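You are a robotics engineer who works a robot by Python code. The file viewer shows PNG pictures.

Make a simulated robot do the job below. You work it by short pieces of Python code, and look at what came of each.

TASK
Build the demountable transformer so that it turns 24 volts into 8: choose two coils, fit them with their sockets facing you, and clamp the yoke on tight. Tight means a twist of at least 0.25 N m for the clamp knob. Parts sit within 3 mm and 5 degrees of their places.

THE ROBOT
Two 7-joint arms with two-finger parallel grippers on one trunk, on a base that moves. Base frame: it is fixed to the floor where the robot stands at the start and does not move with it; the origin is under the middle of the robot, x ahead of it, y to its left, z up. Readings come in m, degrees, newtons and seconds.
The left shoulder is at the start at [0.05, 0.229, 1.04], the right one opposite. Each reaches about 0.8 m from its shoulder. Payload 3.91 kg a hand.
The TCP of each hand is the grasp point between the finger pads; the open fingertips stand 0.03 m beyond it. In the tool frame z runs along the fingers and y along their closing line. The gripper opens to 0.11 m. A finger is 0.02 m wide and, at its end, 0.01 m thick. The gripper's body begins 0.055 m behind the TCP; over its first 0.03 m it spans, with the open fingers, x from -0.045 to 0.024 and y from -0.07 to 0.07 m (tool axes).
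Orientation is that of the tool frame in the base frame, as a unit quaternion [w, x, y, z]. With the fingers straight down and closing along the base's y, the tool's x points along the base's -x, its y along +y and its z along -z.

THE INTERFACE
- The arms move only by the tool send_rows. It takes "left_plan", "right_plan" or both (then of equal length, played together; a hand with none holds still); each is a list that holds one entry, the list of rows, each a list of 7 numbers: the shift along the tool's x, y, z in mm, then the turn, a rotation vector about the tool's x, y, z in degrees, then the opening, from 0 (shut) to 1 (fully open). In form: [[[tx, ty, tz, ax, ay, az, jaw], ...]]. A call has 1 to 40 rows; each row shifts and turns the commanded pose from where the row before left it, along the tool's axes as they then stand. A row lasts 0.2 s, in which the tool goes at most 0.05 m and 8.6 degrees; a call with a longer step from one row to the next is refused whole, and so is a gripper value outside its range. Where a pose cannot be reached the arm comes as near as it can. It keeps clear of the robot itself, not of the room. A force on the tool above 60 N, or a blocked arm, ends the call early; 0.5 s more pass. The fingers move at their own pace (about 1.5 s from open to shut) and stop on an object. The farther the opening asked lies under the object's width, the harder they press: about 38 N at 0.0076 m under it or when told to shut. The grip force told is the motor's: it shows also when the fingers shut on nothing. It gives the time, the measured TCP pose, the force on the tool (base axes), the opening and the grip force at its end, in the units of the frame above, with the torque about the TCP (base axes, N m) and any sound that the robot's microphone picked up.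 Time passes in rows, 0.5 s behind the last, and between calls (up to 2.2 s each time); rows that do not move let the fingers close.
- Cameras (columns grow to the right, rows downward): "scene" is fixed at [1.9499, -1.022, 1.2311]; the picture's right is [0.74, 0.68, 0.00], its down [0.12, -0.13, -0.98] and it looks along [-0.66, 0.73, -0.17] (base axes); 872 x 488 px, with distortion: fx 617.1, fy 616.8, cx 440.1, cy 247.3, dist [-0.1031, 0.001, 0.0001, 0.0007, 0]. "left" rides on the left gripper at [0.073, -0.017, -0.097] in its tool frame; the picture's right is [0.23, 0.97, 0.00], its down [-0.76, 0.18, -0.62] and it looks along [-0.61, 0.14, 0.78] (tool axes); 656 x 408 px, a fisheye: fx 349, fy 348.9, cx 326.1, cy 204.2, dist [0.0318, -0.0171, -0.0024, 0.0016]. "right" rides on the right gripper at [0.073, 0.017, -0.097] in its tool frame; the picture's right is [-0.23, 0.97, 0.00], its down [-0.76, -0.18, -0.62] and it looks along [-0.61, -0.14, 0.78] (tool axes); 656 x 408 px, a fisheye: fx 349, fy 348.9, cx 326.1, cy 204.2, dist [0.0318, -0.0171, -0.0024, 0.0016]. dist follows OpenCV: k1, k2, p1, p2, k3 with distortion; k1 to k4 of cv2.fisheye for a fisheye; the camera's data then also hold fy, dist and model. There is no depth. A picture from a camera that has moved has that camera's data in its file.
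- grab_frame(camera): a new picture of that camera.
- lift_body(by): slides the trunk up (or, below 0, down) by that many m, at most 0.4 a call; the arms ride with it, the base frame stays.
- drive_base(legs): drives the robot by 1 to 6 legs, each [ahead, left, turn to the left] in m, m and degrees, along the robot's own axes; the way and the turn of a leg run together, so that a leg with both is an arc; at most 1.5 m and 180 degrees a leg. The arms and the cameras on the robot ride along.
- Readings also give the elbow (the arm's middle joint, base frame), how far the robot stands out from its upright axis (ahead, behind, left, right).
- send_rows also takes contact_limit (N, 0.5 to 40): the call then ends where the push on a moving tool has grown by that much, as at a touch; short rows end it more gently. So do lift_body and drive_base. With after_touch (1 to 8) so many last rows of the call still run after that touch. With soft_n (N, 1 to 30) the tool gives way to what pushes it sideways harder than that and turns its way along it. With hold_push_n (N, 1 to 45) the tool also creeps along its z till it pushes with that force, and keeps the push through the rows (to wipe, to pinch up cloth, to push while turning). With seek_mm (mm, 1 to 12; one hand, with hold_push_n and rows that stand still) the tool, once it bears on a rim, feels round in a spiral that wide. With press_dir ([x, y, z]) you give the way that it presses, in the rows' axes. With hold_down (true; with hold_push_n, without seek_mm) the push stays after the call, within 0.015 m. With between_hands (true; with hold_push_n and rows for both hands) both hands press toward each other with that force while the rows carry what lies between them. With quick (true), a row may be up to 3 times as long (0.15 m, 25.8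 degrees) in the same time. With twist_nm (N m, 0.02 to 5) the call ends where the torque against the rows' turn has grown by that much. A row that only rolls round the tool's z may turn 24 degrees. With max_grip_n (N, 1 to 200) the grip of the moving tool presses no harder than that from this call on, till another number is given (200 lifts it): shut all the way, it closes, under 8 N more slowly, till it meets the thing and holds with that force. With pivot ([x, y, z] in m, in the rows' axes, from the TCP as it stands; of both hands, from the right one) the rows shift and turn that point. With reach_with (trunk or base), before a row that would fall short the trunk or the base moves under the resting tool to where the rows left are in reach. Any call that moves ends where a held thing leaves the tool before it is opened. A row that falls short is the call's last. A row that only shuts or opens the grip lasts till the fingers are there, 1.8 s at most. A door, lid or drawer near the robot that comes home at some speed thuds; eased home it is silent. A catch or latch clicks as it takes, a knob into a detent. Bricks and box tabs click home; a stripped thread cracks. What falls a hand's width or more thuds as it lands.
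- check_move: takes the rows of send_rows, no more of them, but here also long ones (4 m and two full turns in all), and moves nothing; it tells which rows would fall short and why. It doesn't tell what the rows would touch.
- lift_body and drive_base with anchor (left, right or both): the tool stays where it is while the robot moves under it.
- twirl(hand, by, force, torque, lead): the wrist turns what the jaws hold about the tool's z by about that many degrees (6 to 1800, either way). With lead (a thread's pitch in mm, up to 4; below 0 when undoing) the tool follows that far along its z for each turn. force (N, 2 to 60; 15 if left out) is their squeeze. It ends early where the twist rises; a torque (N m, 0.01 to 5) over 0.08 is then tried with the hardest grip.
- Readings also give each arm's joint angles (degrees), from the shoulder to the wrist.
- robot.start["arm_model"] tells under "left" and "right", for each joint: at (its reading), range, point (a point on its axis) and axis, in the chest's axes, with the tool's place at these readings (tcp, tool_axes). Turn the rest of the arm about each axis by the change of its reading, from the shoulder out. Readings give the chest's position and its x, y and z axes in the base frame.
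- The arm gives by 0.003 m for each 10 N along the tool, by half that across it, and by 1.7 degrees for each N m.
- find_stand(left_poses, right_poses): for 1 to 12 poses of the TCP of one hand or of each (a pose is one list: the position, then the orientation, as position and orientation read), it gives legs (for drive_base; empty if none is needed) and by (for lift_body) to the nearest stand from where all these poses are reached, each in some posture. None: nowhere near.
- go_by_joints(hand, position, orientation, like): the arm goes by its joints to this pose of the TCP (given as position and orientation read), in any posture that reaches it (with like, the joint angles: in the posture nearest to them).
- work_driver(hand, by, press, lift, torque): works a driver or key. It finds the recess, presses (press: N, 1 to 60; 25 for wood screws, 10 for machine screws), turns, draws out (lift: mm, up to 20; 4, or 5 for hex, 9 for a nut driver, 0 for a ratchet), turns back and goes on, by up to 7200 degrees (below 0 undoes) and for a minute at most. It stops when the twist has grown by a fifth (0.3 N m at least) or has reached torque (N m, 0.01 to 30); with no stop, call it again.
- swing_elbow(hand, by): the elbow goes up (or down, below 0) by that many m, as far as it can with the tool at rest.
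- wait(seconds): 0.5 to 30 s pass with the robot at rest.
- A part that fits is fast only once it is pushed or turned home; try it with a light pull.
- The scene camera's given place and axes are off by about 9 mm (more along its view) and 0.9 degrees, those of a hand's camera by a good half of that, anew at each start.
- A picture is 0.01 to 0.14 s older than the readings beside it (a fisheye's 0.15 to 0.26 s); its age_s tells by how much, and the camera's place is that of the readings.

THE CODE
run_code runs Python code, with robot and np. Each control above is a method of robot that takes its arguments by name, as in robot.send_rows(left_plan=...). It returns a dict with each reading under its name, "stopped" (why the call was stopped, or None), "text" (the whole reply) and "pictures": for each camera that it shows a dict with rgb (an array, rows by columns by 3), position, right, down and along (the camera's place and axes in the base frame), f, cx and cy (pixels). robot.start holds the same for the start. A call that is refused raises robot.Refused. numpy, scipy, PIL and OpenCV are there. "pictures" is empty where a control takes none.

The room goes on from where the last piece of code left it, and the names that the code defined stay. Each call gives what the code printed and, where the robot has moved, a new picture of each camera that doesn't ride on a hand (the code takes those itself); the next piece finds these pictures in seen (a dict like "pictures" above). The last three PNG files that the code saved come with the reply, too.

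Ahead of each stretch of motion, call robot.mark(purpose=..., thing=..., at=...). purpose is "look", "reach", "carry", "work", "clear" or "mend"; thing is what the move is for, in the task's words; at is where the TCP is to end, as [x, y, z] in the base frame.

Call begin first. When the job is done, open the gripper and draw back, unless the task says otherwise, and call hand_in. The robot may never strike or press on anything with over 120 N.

Request:
begin()

```text
The code runs in /workdir/runs/start0.
time: 0.0
left_position: [0.4823, 0.149, 1.0907]
left_orientation: [0.0, 0.0, 1.0, 0.0]
left_contact_force: [-0.4, 1.0, 0.5]
left_ft_torque: [0.01, 0.01, 0.0]
left_gripper_width: 0.11
left_grasp_force: 0.0
left_joint angles: [112.3, 28.3, -78.9, 77.7, -74.0, 114.7, -125.1]
left_elbow: [0.3094, 0.3575, 1.1542]
right_position: [0.3626, -0.5728, 0.9724]
right_orientation: [0.0, 0.0, 1.0, 0.0]
right_contact_force: [-0.1, 0.1, -0.3]
right_ft_torque: [-0.04, 0.0, -0.01]
right_gripper_width: 0.1101
right_grasp_force: 0.1
right_joint angles: [94.4, 7.3, 71.9, 83.9, 87.3, 107.8, 87.7]
right_elbow: [0.3526, -0.2901, 1.0687]
trunk travel left (down, up): [-0.26, 0.243]
robot x, y, heading: [-0.003, 0.0037, 0.1]
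stands out: [0.528, 0.295, 0.427, 0.643]
chest position: [-0.0, 0.0007, 1.0398]
chest axes: [[1.0, 0.0, 0.0], [0.0, 1.0, 0.0], [0.0, 0.0, 1.0]]
at 0 s; pictures: scene
```

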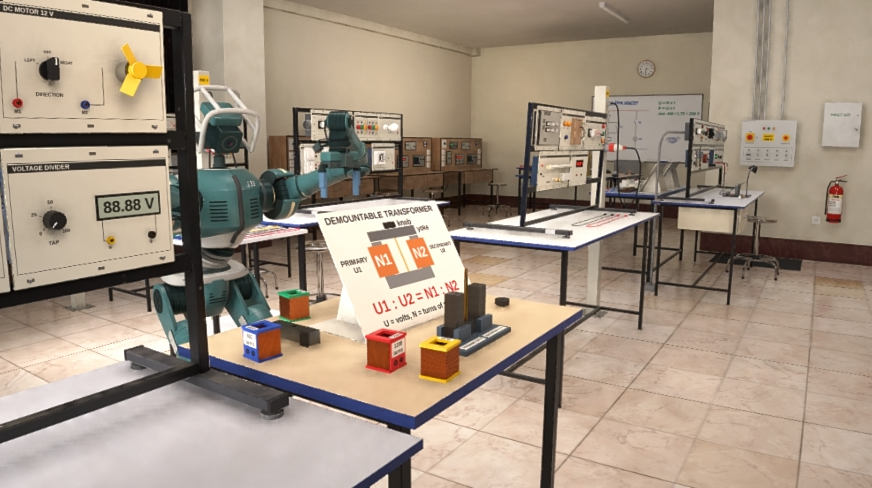

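```python
from PIL import Image
import cv2, json
print(robot.start.keys())
print(robot.start["arm_model"])
def save(p,name,scale=1,box=None):
    im=Image.fromarray(p['rgb'])
    if box: im=im.crop(box)
    if scale!=1: im=im.resize((int(im.width*scale),int(im.height*scale)),Image.LANCZOS)
    im.save(name)
P={}
for c in ['scene','left','right']:
    r=robot.grab_frame(camera=c)
    P[c]=r['pictures'][c]
    print({k:v for k,v in P[c].items() if k!='rgb'})
save(P['scene'],'s.png',3.5,(200,180,600,440))
save(P['left'],'l.png',2)
save(P['right'],'r.png',2)
```

```text
dict_keys(['stopped', 'text', 'time', 'left_position', 'left_orientation', 'left_contact_force', 'left_ft_torque', 'left_gripper_width', 'left_grasp_force', 'left_joint angles', 'left_elbow', 'right_position', 'right_orientation', 'right_contact_force', 'right_ft_torque', 'right_gripper_width', 'right_grasp_force', 'right_joint angles', 'right_elbow', 'trunk travel left (down, up)', 'robot x, y, heading', 'stands out', 'chest position', 'chest axes', 'pictures', 'arm_model'])
{'left': {'at': [112.35, 28.29, -78.9, 77.71, -74.04, 114.67, -125.11], 'range': [[-66.0, 170.0], [-23.0, 147.0], [-147.0, 147.0], [2.0, 144.0], [-164.0, 164.0], [-115.0, 115.0], [-172.0, 172.0]], 'point': [[0.05, 0.1646, 0.0], [0.05, 0.229, 0.0], [0.1257, 0.2731, 0.0311], [0.3096, 0.3586, 0.1109], [0.3741, 0.3002, 0.1561], [0.4806, 0.1486, 0.2414], [0.4807, 0.1486, 0.1864]], 'axis': [[0.0, -1.0, 0.0], [-0.3802, 0.0, 0.9249], [-0.8144, -0.4739, -0.3348], [0.4576, -0.1696, -0.8729], [-0.522, 0.7434, -0.4181], [0.8179, 0.5754, 0.002], [-0.002, -0.0005, 1.0]], 'slides': [False, False, False, False, False, False, False], 'tcp': [0.481, 0.1486, 0.0514], 'tool_axes': [[-1.0, -0.0003, -0.002], [-0.0003, 1.0, 0.0005], [0.002, 0.0005, -1.0]]}, 'right':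 {'at': [94.43, 7.27, 71.93, 83.91, 87.34, 107.84, 87.71], 'range': [[-66.0, 170.0], [-23.0, 147.0], [-147.0, 147.0], [2.0, 144.0], [-164.0, 164.0], [-115.0, 115.0], [-172.0, 172.0]], 'point': [[0.05, -0.1646, 0.0], [0.05, -0.229, 0.0], [0.142, -0.2408, 0.0071], [0.3537, -0.2871, 0.0297], [0.37, -0.3789, 0.06], [0.3623, -0.5729, 0.1225], [0.3623, -0.5729, 0.0675]], 'axis': [[0.0, -1.0, 0.0], [0.0772, 0.0, -0.997], [0.989, -0.1265, 0.0766], [0.0343, -0.3076, -0.9509], [-0.0381, -0.9512, 0.3063], [0.9992, -0.04, 0.0001], [0.0001, 0.0, -1.0]], 'slides': [False, False, False, False, False, False, False], 'tcp': [0.3623, -0.5729, -0.0675], 'tool_axes': [[-1.0, -0.0001, -0.0001], [-0.0001, 1.0, 0.0], [0.0001, 0.0, -1.0]]}}
{'position': array([ 1.9499, -1.022 ,  1.2311]), 'right': array([0.7378, 0.675 , 0.    ]), 'down': array([ 0.1167, -0.1276, -0.9849]), 'along': array([-0.6648,  0.7267, -0.1729]), 'f': 617.1, 'cx': 440.1, 'cy': 247.3, 'fy': 616.8, 'dist': array([-1.031e-01,  1.000e-03,  1.000e-04,  7.000e-04,  0.000e+00]), 'model': 'radial', 'age_s': 0.022}
{'position': array([0.4088, 0.1306, 1.1878]), 'right': array([-2.280e-01,  9.737e-01,  6.000e-04]), 'down': array([0.7608, 0.1778, 0.6241]), 'along': array([ 0.6077,  0.1427, -0.7812]), 'f': 349.0, 'cx': 326.1, 'cy': 204.2, 'fy': 348.9, 'dist': array([ 0.0318, -0.0171, -0.0024,  0.0016]), 'model': 'fisheye', 'age_s': 0.18}
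{'position': array([ 0.2891, -0.556 ,  1.0696]), 'right': array([2.279e-01, 9.737e-01, 3.000e-04]), 'down': array([ 0.7621, -0.1785,  0.6223]), 'along': array([ 0.606 , -0.1417, -0.7828]), 'f': 349.0, 'cx': 326.1, 'cy': 204.2, 'fy': 348.9, 'dist': array([ 0.0318, -0.0171, -0.0024,  0.0016]), 'model': 'fisheye', 'age_s': 0.253}
at 0 s; pictures: s.png, l.png, r.png
```

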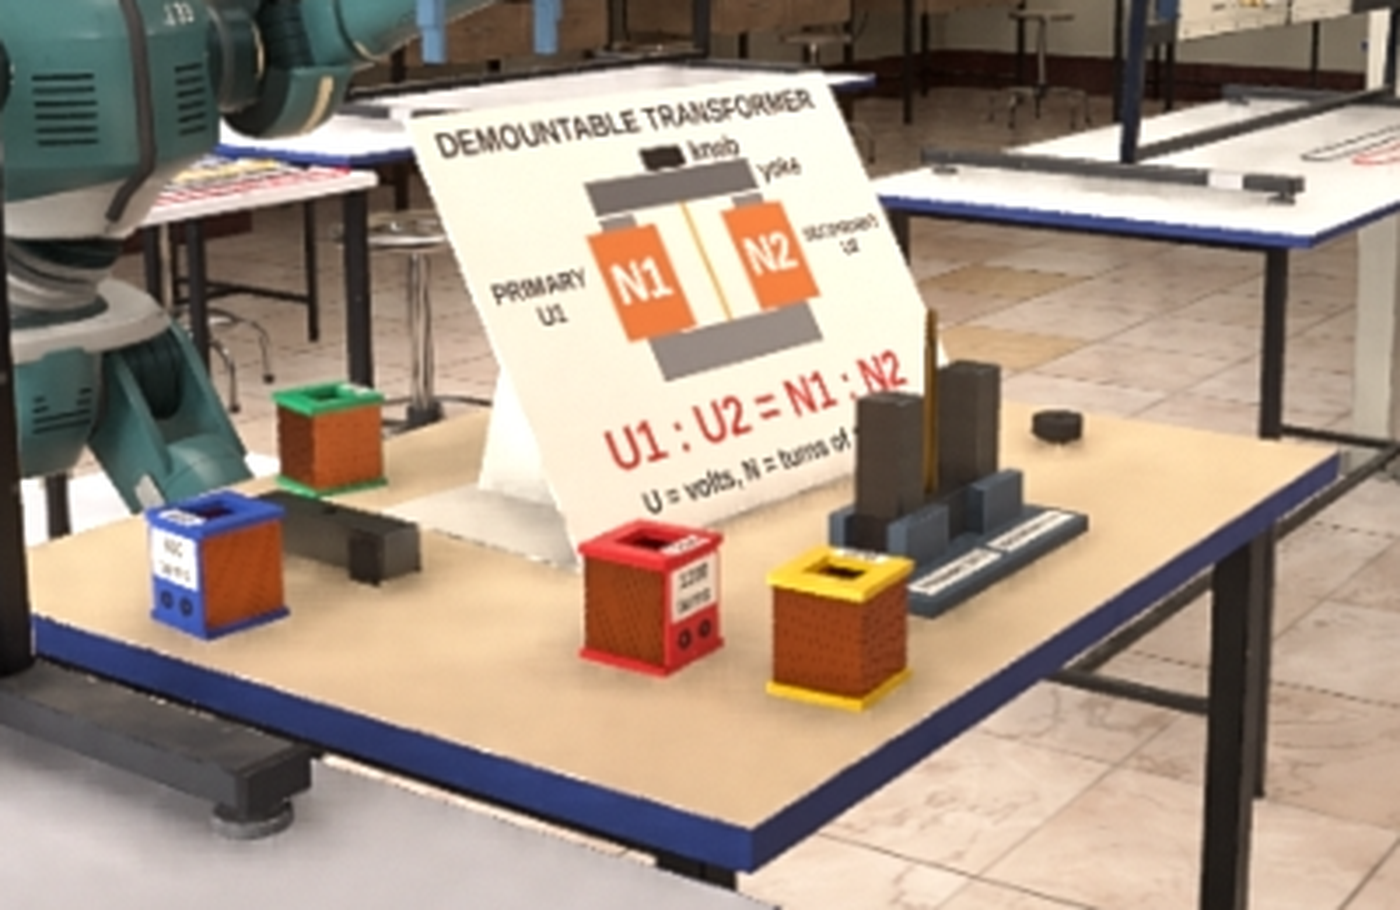

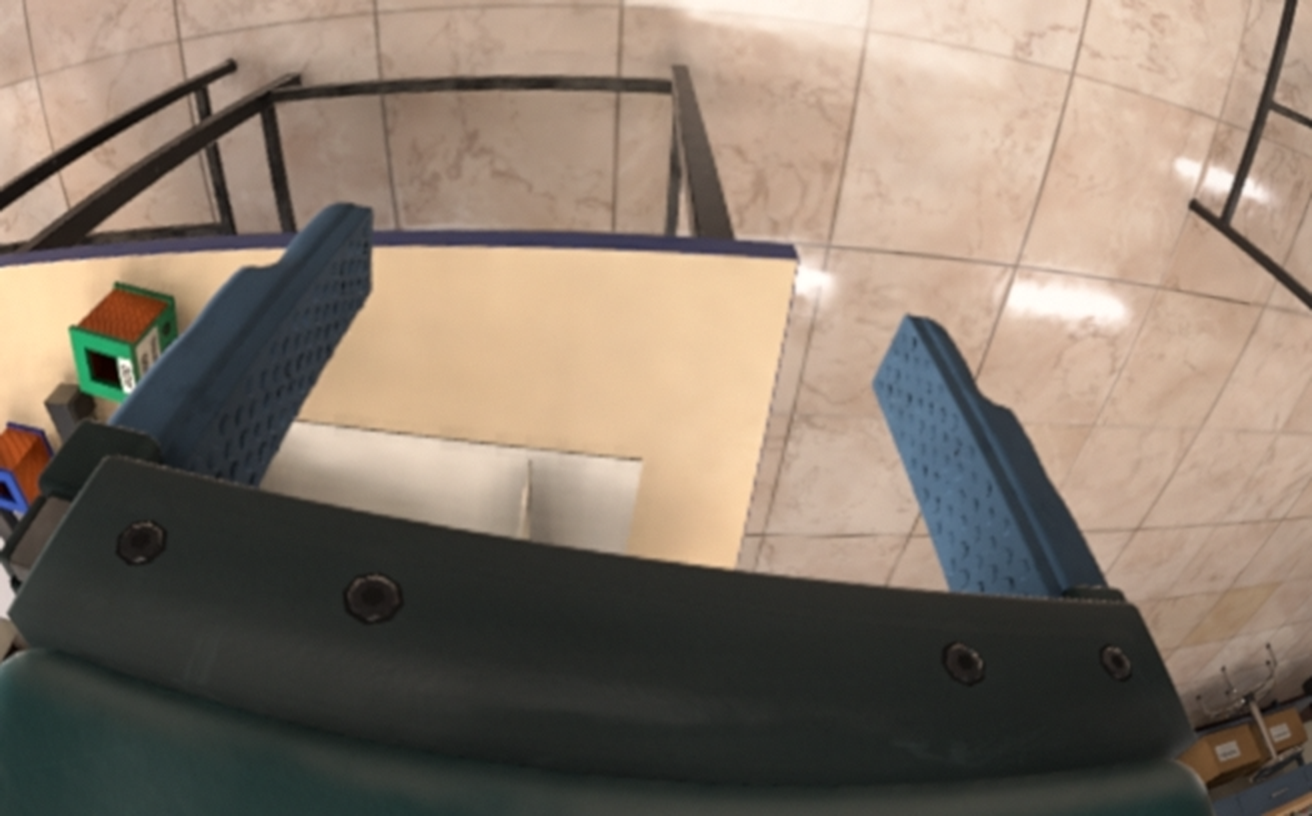

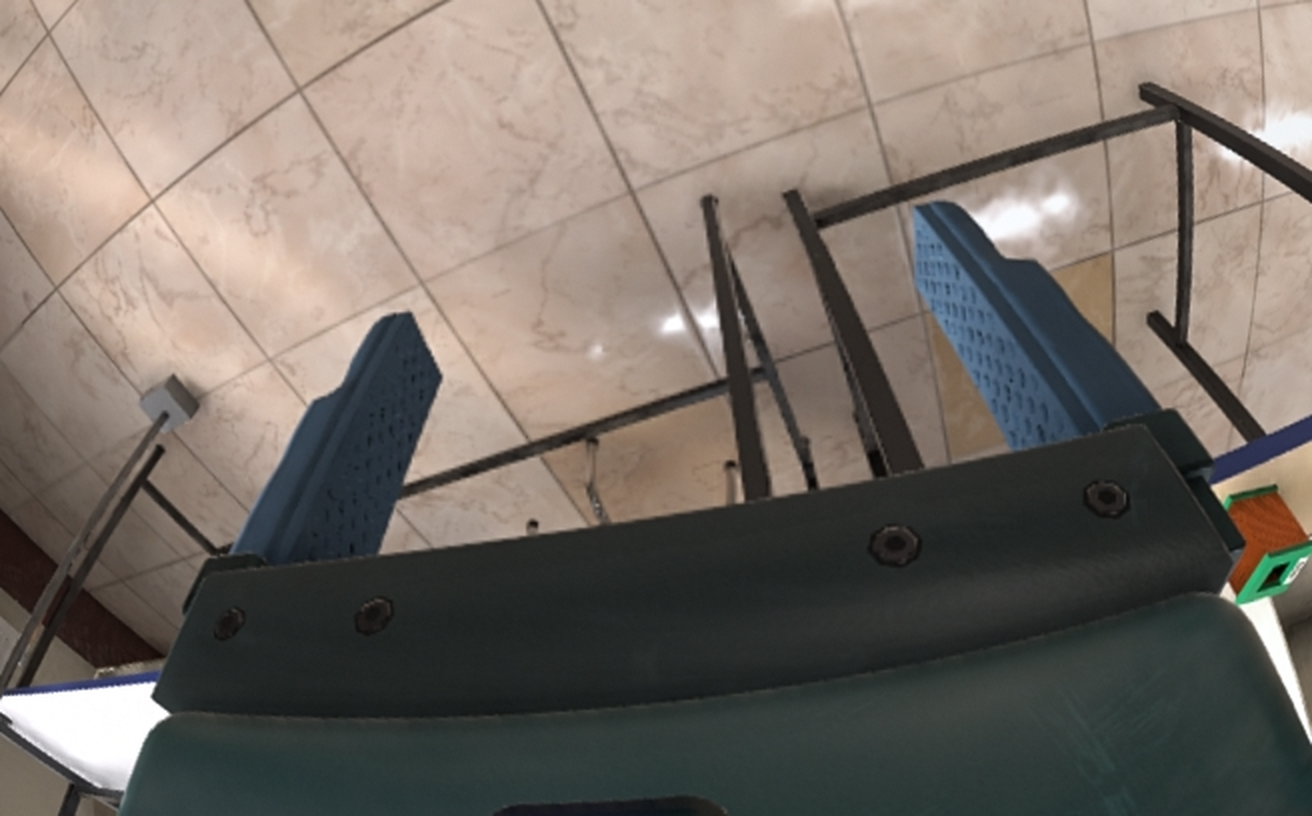

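```python
from scipy.spatial.transform import Rotation as Rot
from scipy.optimize import least_squares
np.set_printoptions(precision=4,suppress=True,linewidth=160)
def Kof(p): return np.array([[p['f'],0,p['cx']],[0,p['fy'],p['cy']],[0,0,1.]])
def Rof(p):
    R=np.stack([p['right'],p['down'],p['along']],1)
    u,s,vt=np.linalg.svd(R); return u@vt
def ray(p,uv):
    uv=np.array(uv,float).reshape(-1,1,2)
    if p['model']=='fisheye':
        n=cv2.fisheye.undistortPoints(uv,Kof(p),np.array(p['dist'],float))
    else:
        n=cv2.undistortPointsIter(uv,Kof(p),np.array(p['dist'],float),None,None,(3,100,1e-10))
    n=n.reshape(-1,2); d=np.c_[n,np.ones(len(n))]@Rof(p).T
    d/=np.linalg.norm(d,axis=1)[:,None]
    return d[0] if len(d)==1 else d
def proj(p,X):
    X=np.array(X,float).reshape(-1,3); c=(X-p['position'])@Rof(p)
    if p['model']=='fisheye':
        r=np.hypot(c[:,0],c[:,1]); th=np.arctan2(r,c[:,2]); k=p['dist']
        td=th*(1+k[0]*th**2+k[1]*th**4+k[2]*th**6+k[3]*th**8)
        s=td/np.maximum(r,1e-12)
        uv=np.c_[p['f']*c[:,0]*s+p['cx'],p['fy']*c[:,1]*s+p['cy']]
    else:
        uv=cv2.projectPoints(c,np.zeros(3),np.zeros(3),Kof(p),np.array(p['dist'],float))[0].reshape(-1,2)
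    return uv[0] if len(uv)==1 else uv
def onz(p,uv,z):
    d=ray(p,uv); return p['position']+d*(z-p['position'][2])/d[2]
def tri(obs):
    A=np.zeros((3,3));b=np.zeros(3)
    for p,uv in obs:
        d=ray(p,uv);M=np.eye(3)-np.outer(d,d);A+=M;b+=M@p['position']
    X=np.linalg.solve(A,b)
    return X,[np.round(proj(p,X)-uv,1) for p,uv in obs]
S=P['scene'];L=P['left'];Rr=P['right']
def sc(u,v): return (200+u/3.5-.36,180+v/3.5-.36)
print('green top',tri([(S,sc(327,392)),(L,(51,184)),(Rr,(638,287))]))
for z in [0.74,0.76,0.78]:
    print(z,[onz(S,uv,z) for uv in [sc(752,830),sc(1338,452),(178,347)]], [onz(L,uv,z) for uv in [(398,130),(369,283),(5,133)]])
print('floor pts')
for n,uv in dict(tleg=(560,407),t2a=(641,329),t2b=(562,345),t2c=(594,332),t3=(728,306),stool=(757,280),lt=(305,300),stool2=(320,302)).items(): print(n,onz(S,uv,0))
print(onz(L,(340,34),0),onz(L,(598,103),0),onz(L,(148,40),0))
save(S,'s.png',2)
```

```text
green top (array([ 0.7049, -0.1904,  0.8654]), [array([0.6, 0.2]), array([ 0.6, -3.6]), array([0.1, 3.4])])
0.74 [array([ 1.219 , -0.2914,  0.74  ]), array([1.0777, 0.5505, 0.74  ]), array([ 0.5367, -0.4193,  0.74  ])] [array([0.6007, 0.2819, 0.74  ]), array([0.9388, 0.3455, 0.74  ]), array([ 0.7274, -0.4189,  0.74  ])]
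0.76 [array([ 1.2488, -0.3212,  0.76  ]), array([1.1133, 0.4864, 0.76  ]), array([ 0.5943, -0.4439,  0.76  ])] [array([0.5921, 0.2751, 0.76  ]), array([0.9152, 0.3359, 0.76  ]), array([ 0.7131, -0.3944,  0.76  ])]
0.78 [array([ 1.2785, -0.351 ,  0.78  ]), array([1.1488, 0.4224, 0.78  ]), array([ 0.6518, -0.4684,  0.78  ])] [array([0.5835, 0.2684, 0.78  ]), array([0.8915, 0.3263, 0.78  ]), array([ 0.6989, -0.3698,  0.78  ])]
floor pts
tleg [0.5508 1.3386 0.    ]
t2a [0.3113 2.7399 0.    ]
t2b [0.0858 2.1144 0.    ]
t2c [0.106  2.4759 0.    ]
t3 [0.572  3.7242 0.    ]
stool [0.4902 4.8249 0.    ]
lt [-1.9567  1.6882  0.    ]
stool2 [-1.8222  1.7325  0.    ]
[0.6196 0.2279 0.    ] [0.5186 1.366  0.    ] [ 0.748  -0.4407  0.    ]
at 0 s; pictures: s.png
```

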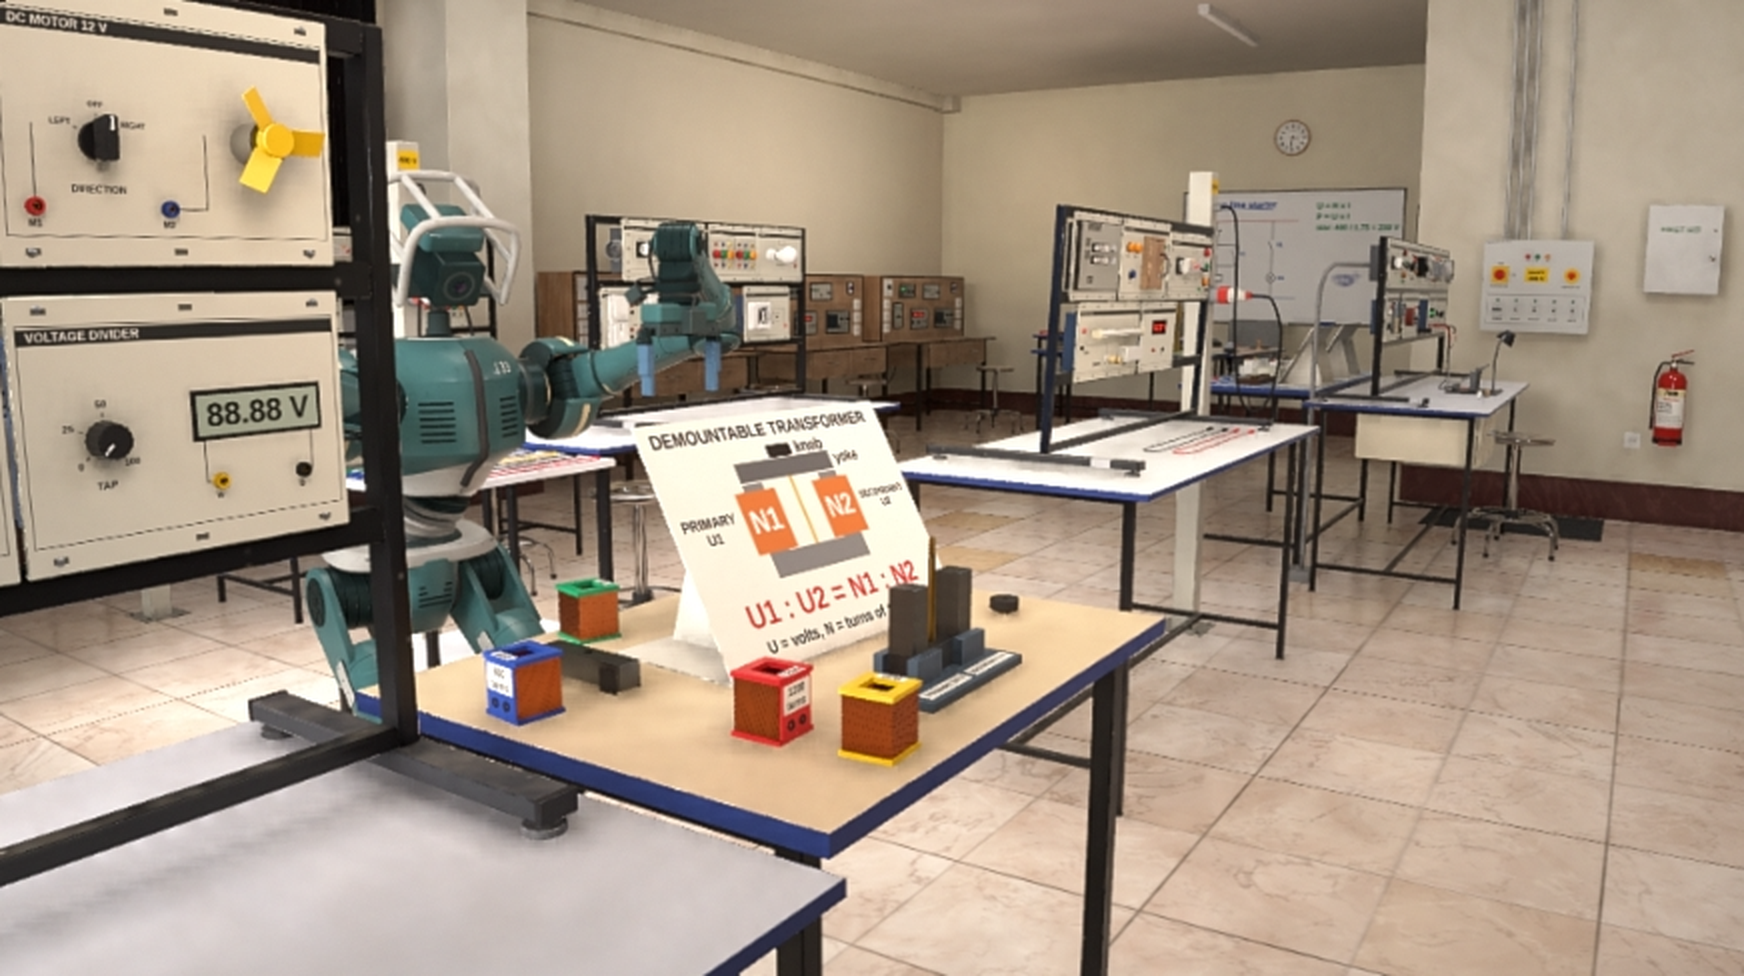

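```python
def topdown(p,z,x0,x1,y0,y1,res,grid=0.5):
    # picture: right = +x, up = +y
    xs=np.arange(x0,x1,res);ys=np.arange(y1,y0,-res)
    X,Y=np.meshgrid(xs,ys);W=np.c_[X.ravel(),Y.ravel(),np.full(X.size,z)]
    uv=proj(p,W); c=(W-p['position'])@Rof(p)
    bad=(c[:,2]<0.02)|((np.hypot(c[:,0],c[:,1])/np.maximum(c[:,2],1e-3)>(1.1 if p['model']!='fisheye' else 4)))
    uv[bad]=-10
    im=cv2.remap(p['rgb'],uv[:,0].reshape(X.shape).astype('f4'),uv[:,1].reshape(X.shape).astype('f4'),cv2.INTER_CUBIC)
    im=np.ascontiguousarray(im)
    if grid:
        for g in np.arange(np.ceil(x0/grid)*grid,x1,grid):
            u=int(round((g-x0)/res));cv2.line(im,(u,0),(u,im.shape[0]),(0,255,255),1);cv2.putText(im,'%.2f'%g,(u+2,12),0,0.45,(0,255,0),1)
        for g in np.arange(np.ceil(y0/grid)*grid,y1,grid):
            v=int(round((y1-g)/res));cv2.line(im,(0,v),(im.shape[1],v),(0,255,255),1);cv2.putText(im,'%.2f'%g,(2,v-2),0,0.45,(0,255,0),1)
    return im
a=topdown(S,0.79,-1,2.8,-1.2,2.8,0.005);b=topdown(S,0,-1,2.8,-1.2,2.8,0.005)
Image.fromarray(np.hstack([a,b])).save('m.png')
a=topdown(L,0.0,-1,2.8,-2.2,2.8,0.005);b=topdown(Rr,0,-1,2.8,-2.2,2.8,0.005)
Image.fromarray(np.hstack([a,b])).save('m2.png')
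for z in [0.78,0.79,0.80,0.81]:
    print(z,[onz(S,uv,z)[:2] for uv in [sc(752,830),sc(1338,452),(178,347)]], [onz(L,uv,z)[:2] for uv in [(398,130),(369,283),(5,133)]])
    print('   next table',[onz(S,uv,z)[:2] for uv in [(573.5,248),(450,236),(658,213)]],'near table',[onz(S,uv,z)[:2] for uv in [(422,440),(340,487),(130,361)]])
print(proj(S,[[0.4823,0.149+.06,1.0607],[0.4823,0.149-.06,1.0607]])*2)
```

```text
0.78 [array([ 1.2785, -0.351 ]), array([1.1488, 0.4224]), array([ 0.6518, -0.4684])] [array([0.5835, 0.2684]), array([0.8915, 0.3263]), array([ 0.6989, -0.3698])]
   next table [array([0.6422, 1.2411]), array([0.0417, 1.1331]), array([0.3842, 2.7252])] near table [array([ 1.344 , -0.4007]), array([ 1.3565, -0.5698]), array([ 0.6661, -0.5817])]
0.79 [array([ 1.2934, -0.3658]), array([1.1665, 0.3904]), array([ 0.6806, -0.4807])] [array([0.5793, 0.265 ]), array([0.8797, 0.3215]), array([ 0.6918, -0.3575])]
   next table [array([0.6712, 1.191 ]), array([0.084 , 1.0853]), array([0.4189, 2.6422])] near table [array([ 1.3574, -0.4145]), array([ 1.3697, -0.5799]), array([ 0.6946, -0.5915])]
0.8 [array([ 1.3083, -0.3807]), array([1.1843, 0.3584]), array([ 0.7094, -0.493 ])] [array([0.575 , 0.2616]), array([0.8678, 0.3167]), array([ 0.6847, -0.3453])]
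   next table [array([0.7002, 1.1408]), array([0.1263, 1.0375]), array([0.4536, 2.5591])] near table [array([ 1.3708, -0.4282]), array([ 1.3829, -0.5899]), array([ 0.7231, -0.6013])]
0.81 [array([ 1.3232, -0.3956]), array([1.2021, 0.3263]), array([ 0.7381, -0.5052])] [array([0.5707, 0.2582]), array([0.856 , 0.3119]), array([ 0.6776, -0.333 ])]
   next table [array([0.7292, 1.0906]), array([0.1686, 0.9898]), array([0.4883, 2.476 ])] near table [array([ 1.3843, -0.442 ]), array([ 1.396 , -0.5999]), array([ 0.7515, -0.611 ])]
[[717.0158 390.6637]
 [654.5507 396.2206]]
at 0 s; pictures: m.png, m2.png
```

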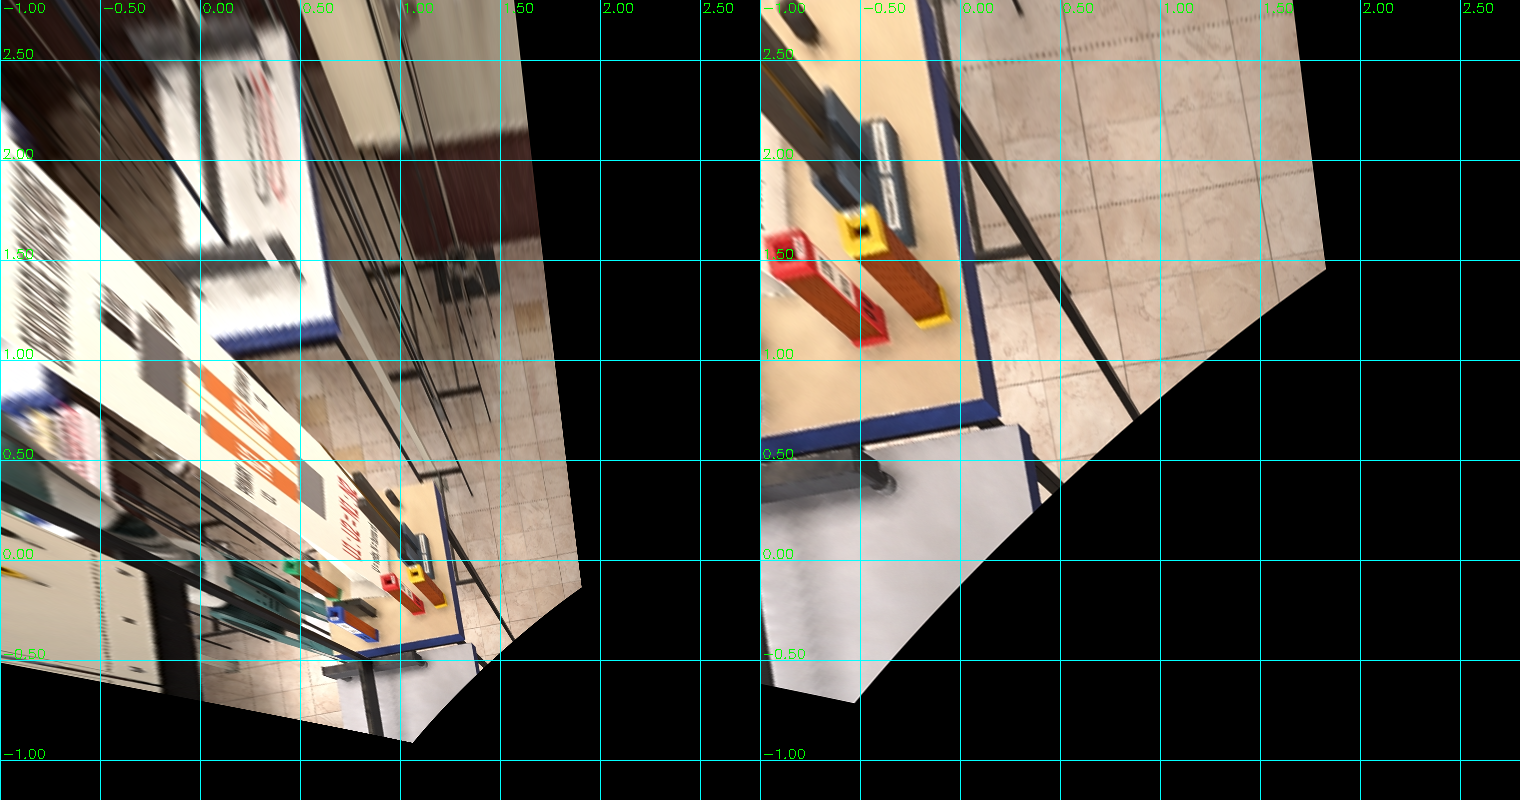

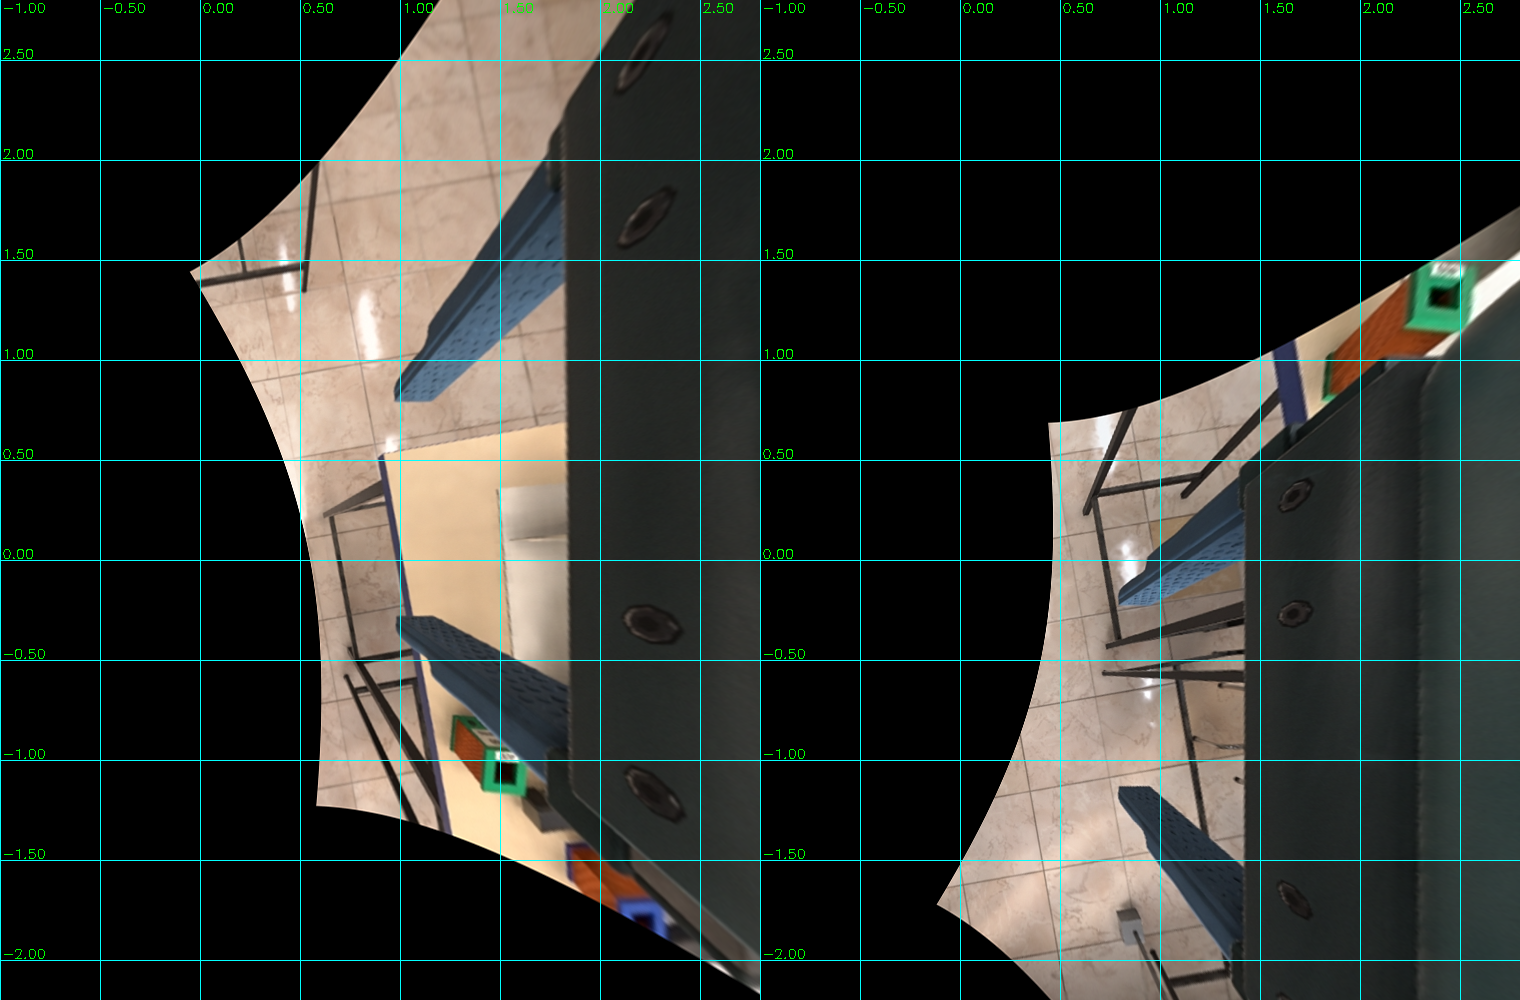

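```python
def crop(p,box,s,rot=0,grid=0):
    im=Image.fromarray(p['rgb']).crop(box);im=im.resize((im.width*s,im.height*s),Image.BICUBIC)
    if grid:
        a=np.array(im)
        for u in range((box[0]//grid+1)*grid,box[2],grid):
            x=int((u-box[0]+.5)*s);cv2.line(a,(x,0),(x,8),(0,255,0),1);cv2.putText(a,str(u),(x-12,20),0,0.4,(0,255,0),1)
            for v in range((box[1]//grid+1)*grid,box[3],grid):
                cv2.circle(a,(x,int((v-box[1]+.5)*s)),1,(0,255,0),-1)
        for v in range((box[1]//grid+1)*grid,box[3],grid):
            y=int((v-box[1]+.5)*s);cv2.line(a,(0,y),(8,y),(0,255,0),1);cv2.putText(a,str(v),(10,y+4),0,0.4,(0,255,0),1)
        im=Image.fromarray(a)
    return im.rotate(rot,expand=True) if rot else im
crop(S,(230,280,340,370),12,grid=10).save('a.png')
crop(S,(355,260,525,390),8,grid=10).save('b.png')
i1=crop(L,(0,135,100,265),8,rot=90);i2=crop(Rr,(600,235,656,310),8,rot=90)
im=Image.new('RGB',(i1.width+i2.width,i1.height));im.paste(i1,(0,0));im.paste(i2,(i1.width,0));im.save('c.png')
```

```text
at 0 s; pictures: a.png, b.png, c.png
```

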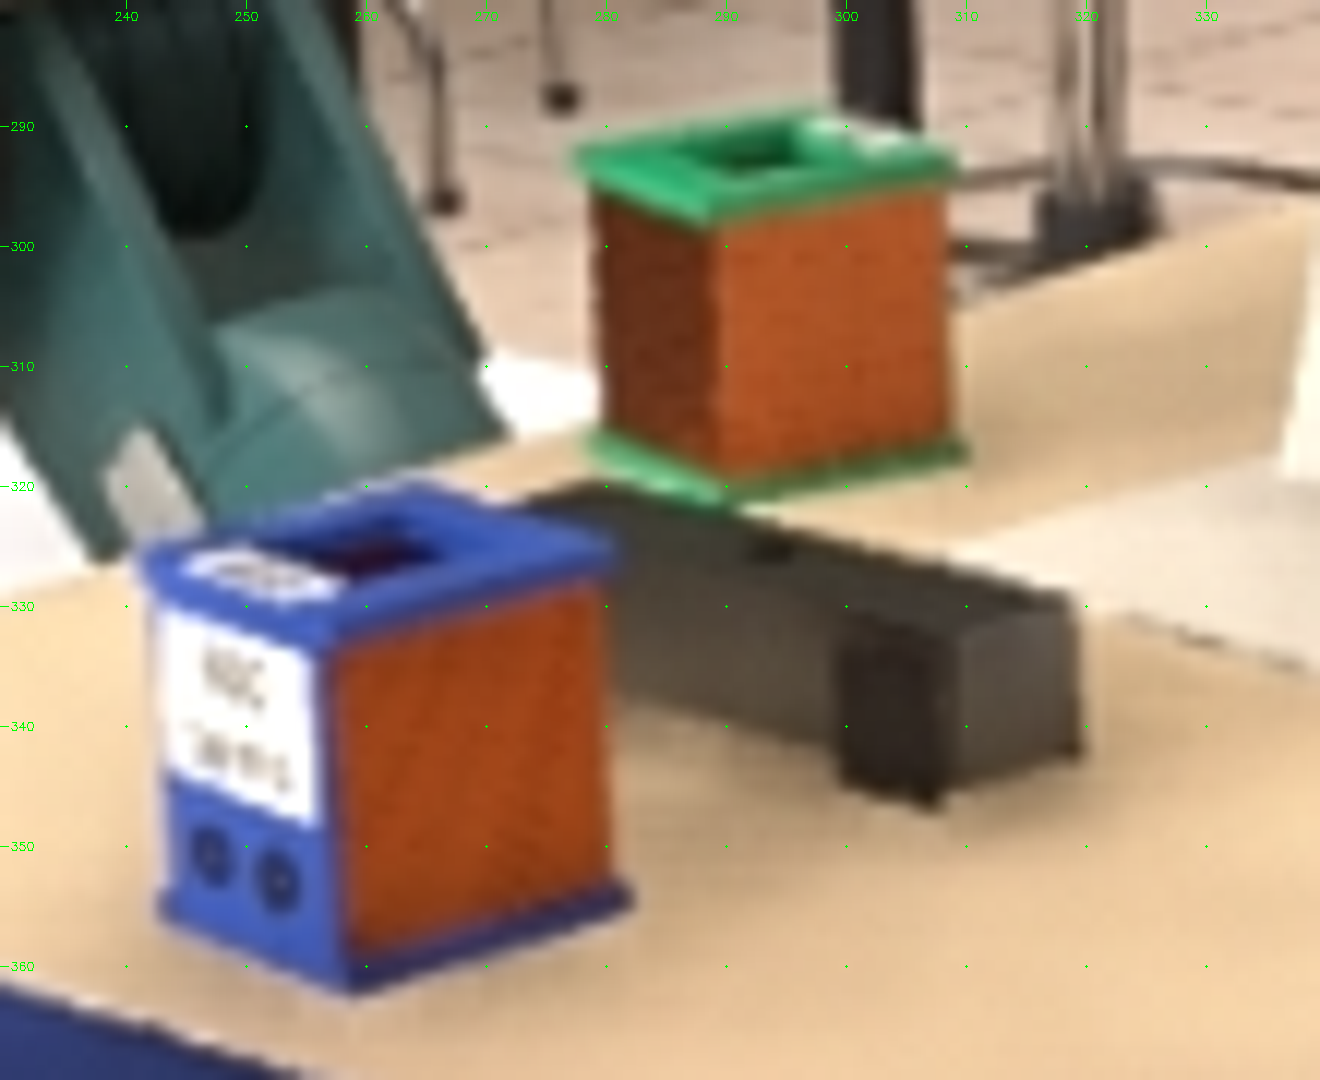

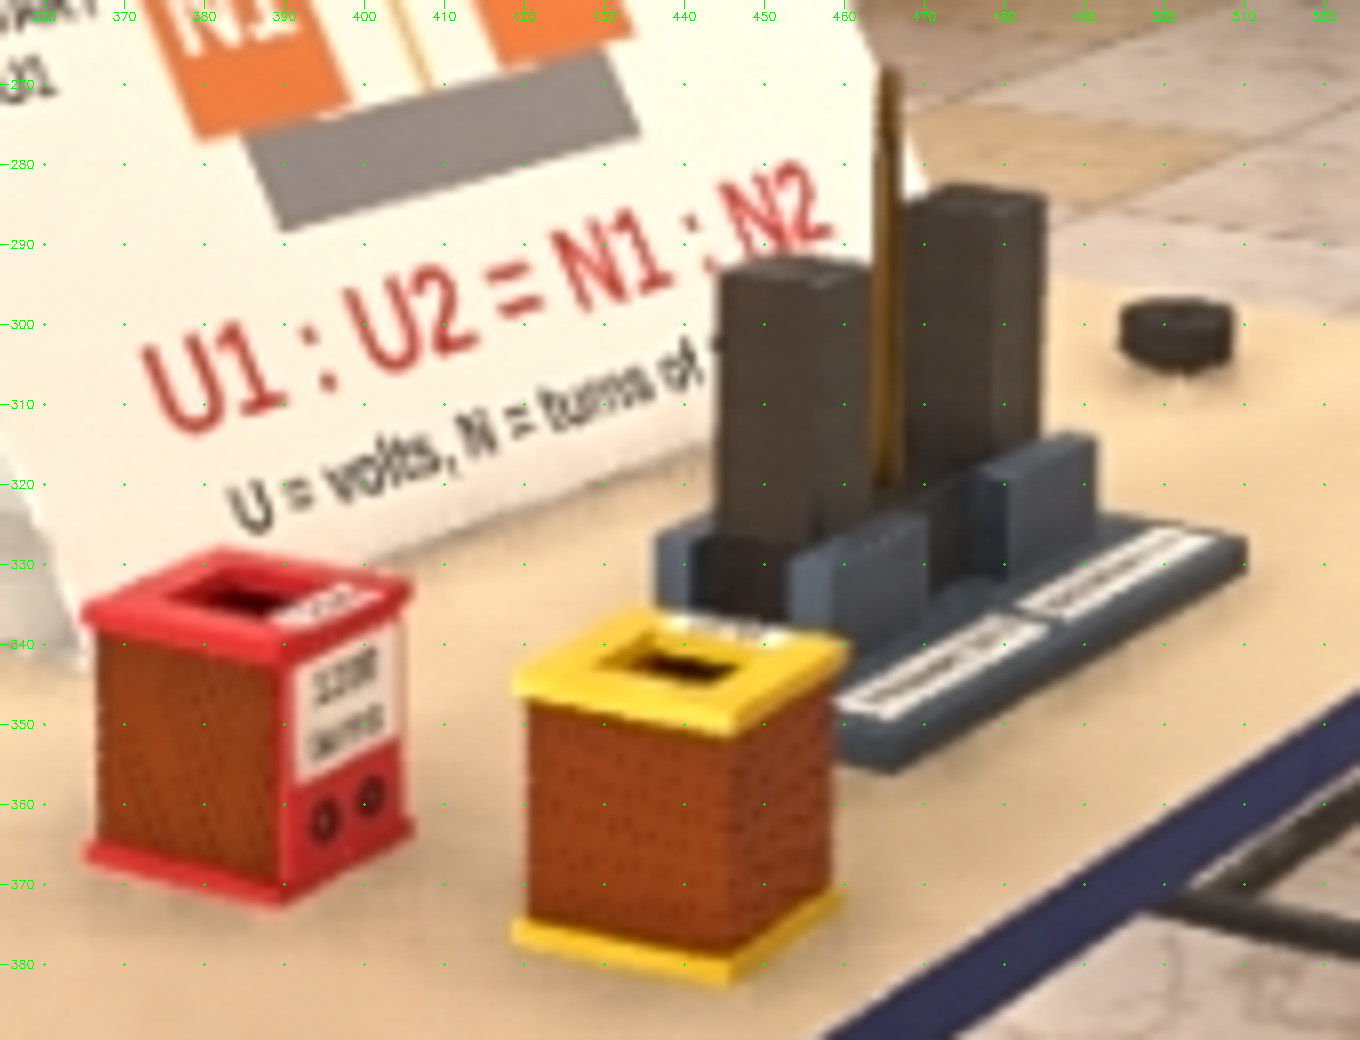

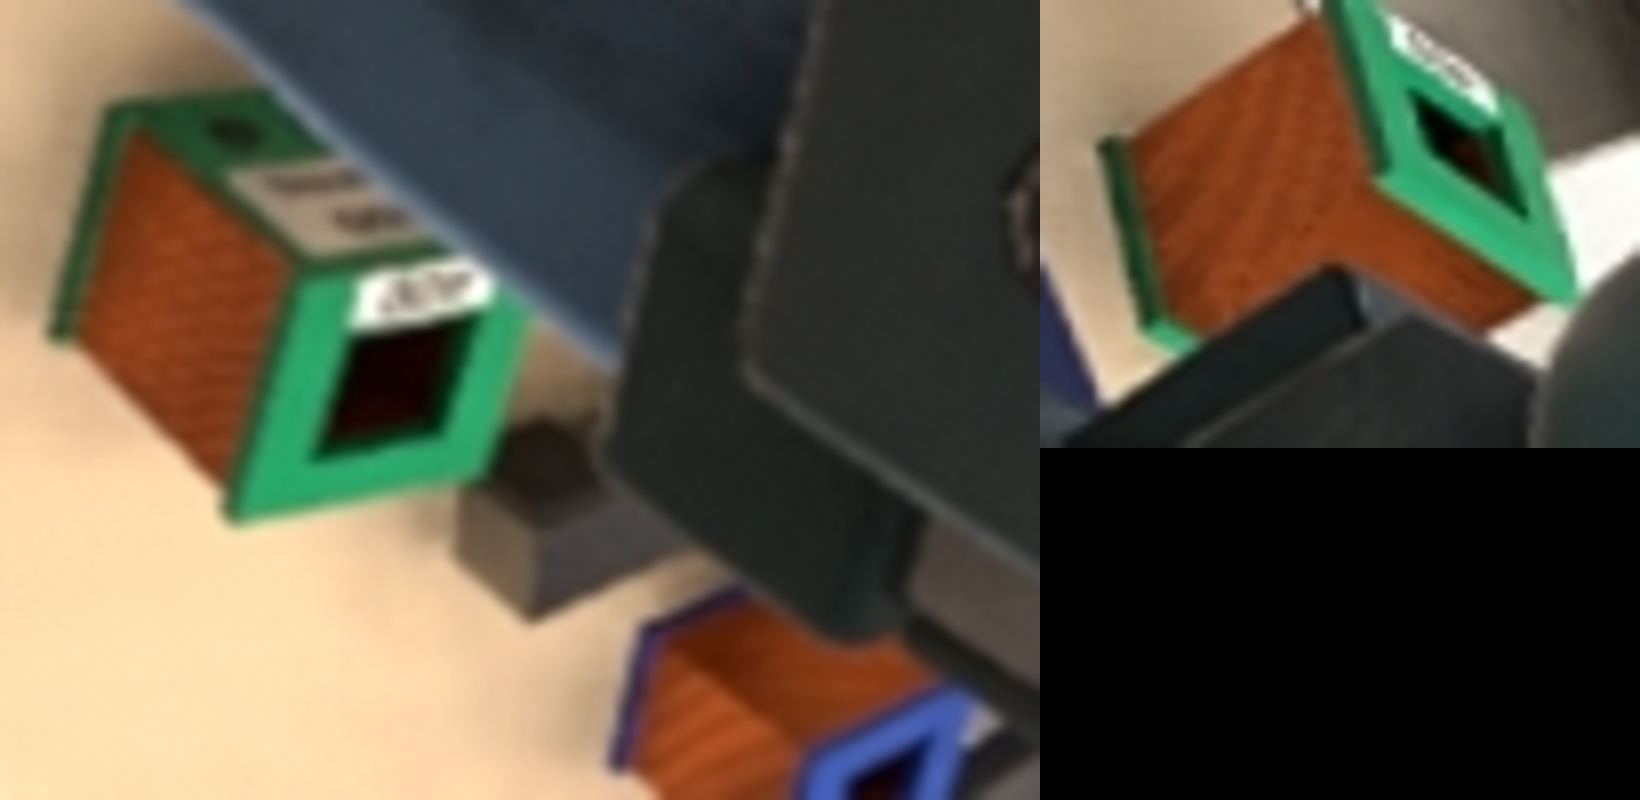

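```python
def grab(c,n=1):
    ps=[robot.grab_frame(camera=c)['pictures'][c] for i in range(n)]
    p=dict(ps[-1]); p['rgb']=np.mean([q['rgb'].astype(float) for q in ps],0).round().astype('u1'); return p
S=grab('scene',6);L=grab('left',6);Rr=grab('right',6)
def rect(p,q,w,h):
    H=cv2.getPerspectiveTransform(np.float32([[0,0],[w,0],[w,h],[0,h]]),np.float32(q))
    return cv2.warpPerspective(p['rgb'],H,(w,h),flags=cv2.INTER_LANCZOS4|cv2.WARP_INVERSE_MAP)
a=rect(S,[(241.5,326),(256.5,331),(258.5,362),(243,356)],400,480)
b=topdown(L,0.865,0.65,0.77,-0.25,-0.13,0.00025,0)[::-1,::-1]
c=topdown(Rr,0.865,0.65,0.77,-0.25,-0.13,0.00025,0)[::-1,::-1]
y=onz(S,(439,343),0.865);print(y)
d=topdown(S,0.865,y[0]-.06,y[0]+.06,y[1]-.06,y[1]+.06,0.00025,0)[::-1,::-1]
y=onz(S,(260,325),0.865);print(y)
e=topdown(S,0.865,y[0]-.06,y[0]+.06,y[1]-.06,y[1]+.06,0.00025,0)
y=onz(S,(385,334),0.865);print(y)
Image.fromarray(np.hstack([a,b[:480],c[:480]])).save('a.png')
Image.fromarray(np.hstack([d[:480],e[:480]])).save('b.png')
print(robot.grab_frame(camera='left')['text'])
```

```text
[ 1.2224 -0.2298  0.865 ]
[ 0.8851 -0.3947  0.865 ]
[ 1.1109 -0.2608  0.865 ]
taken
at 0 s; pictures: a.png, b.png
```

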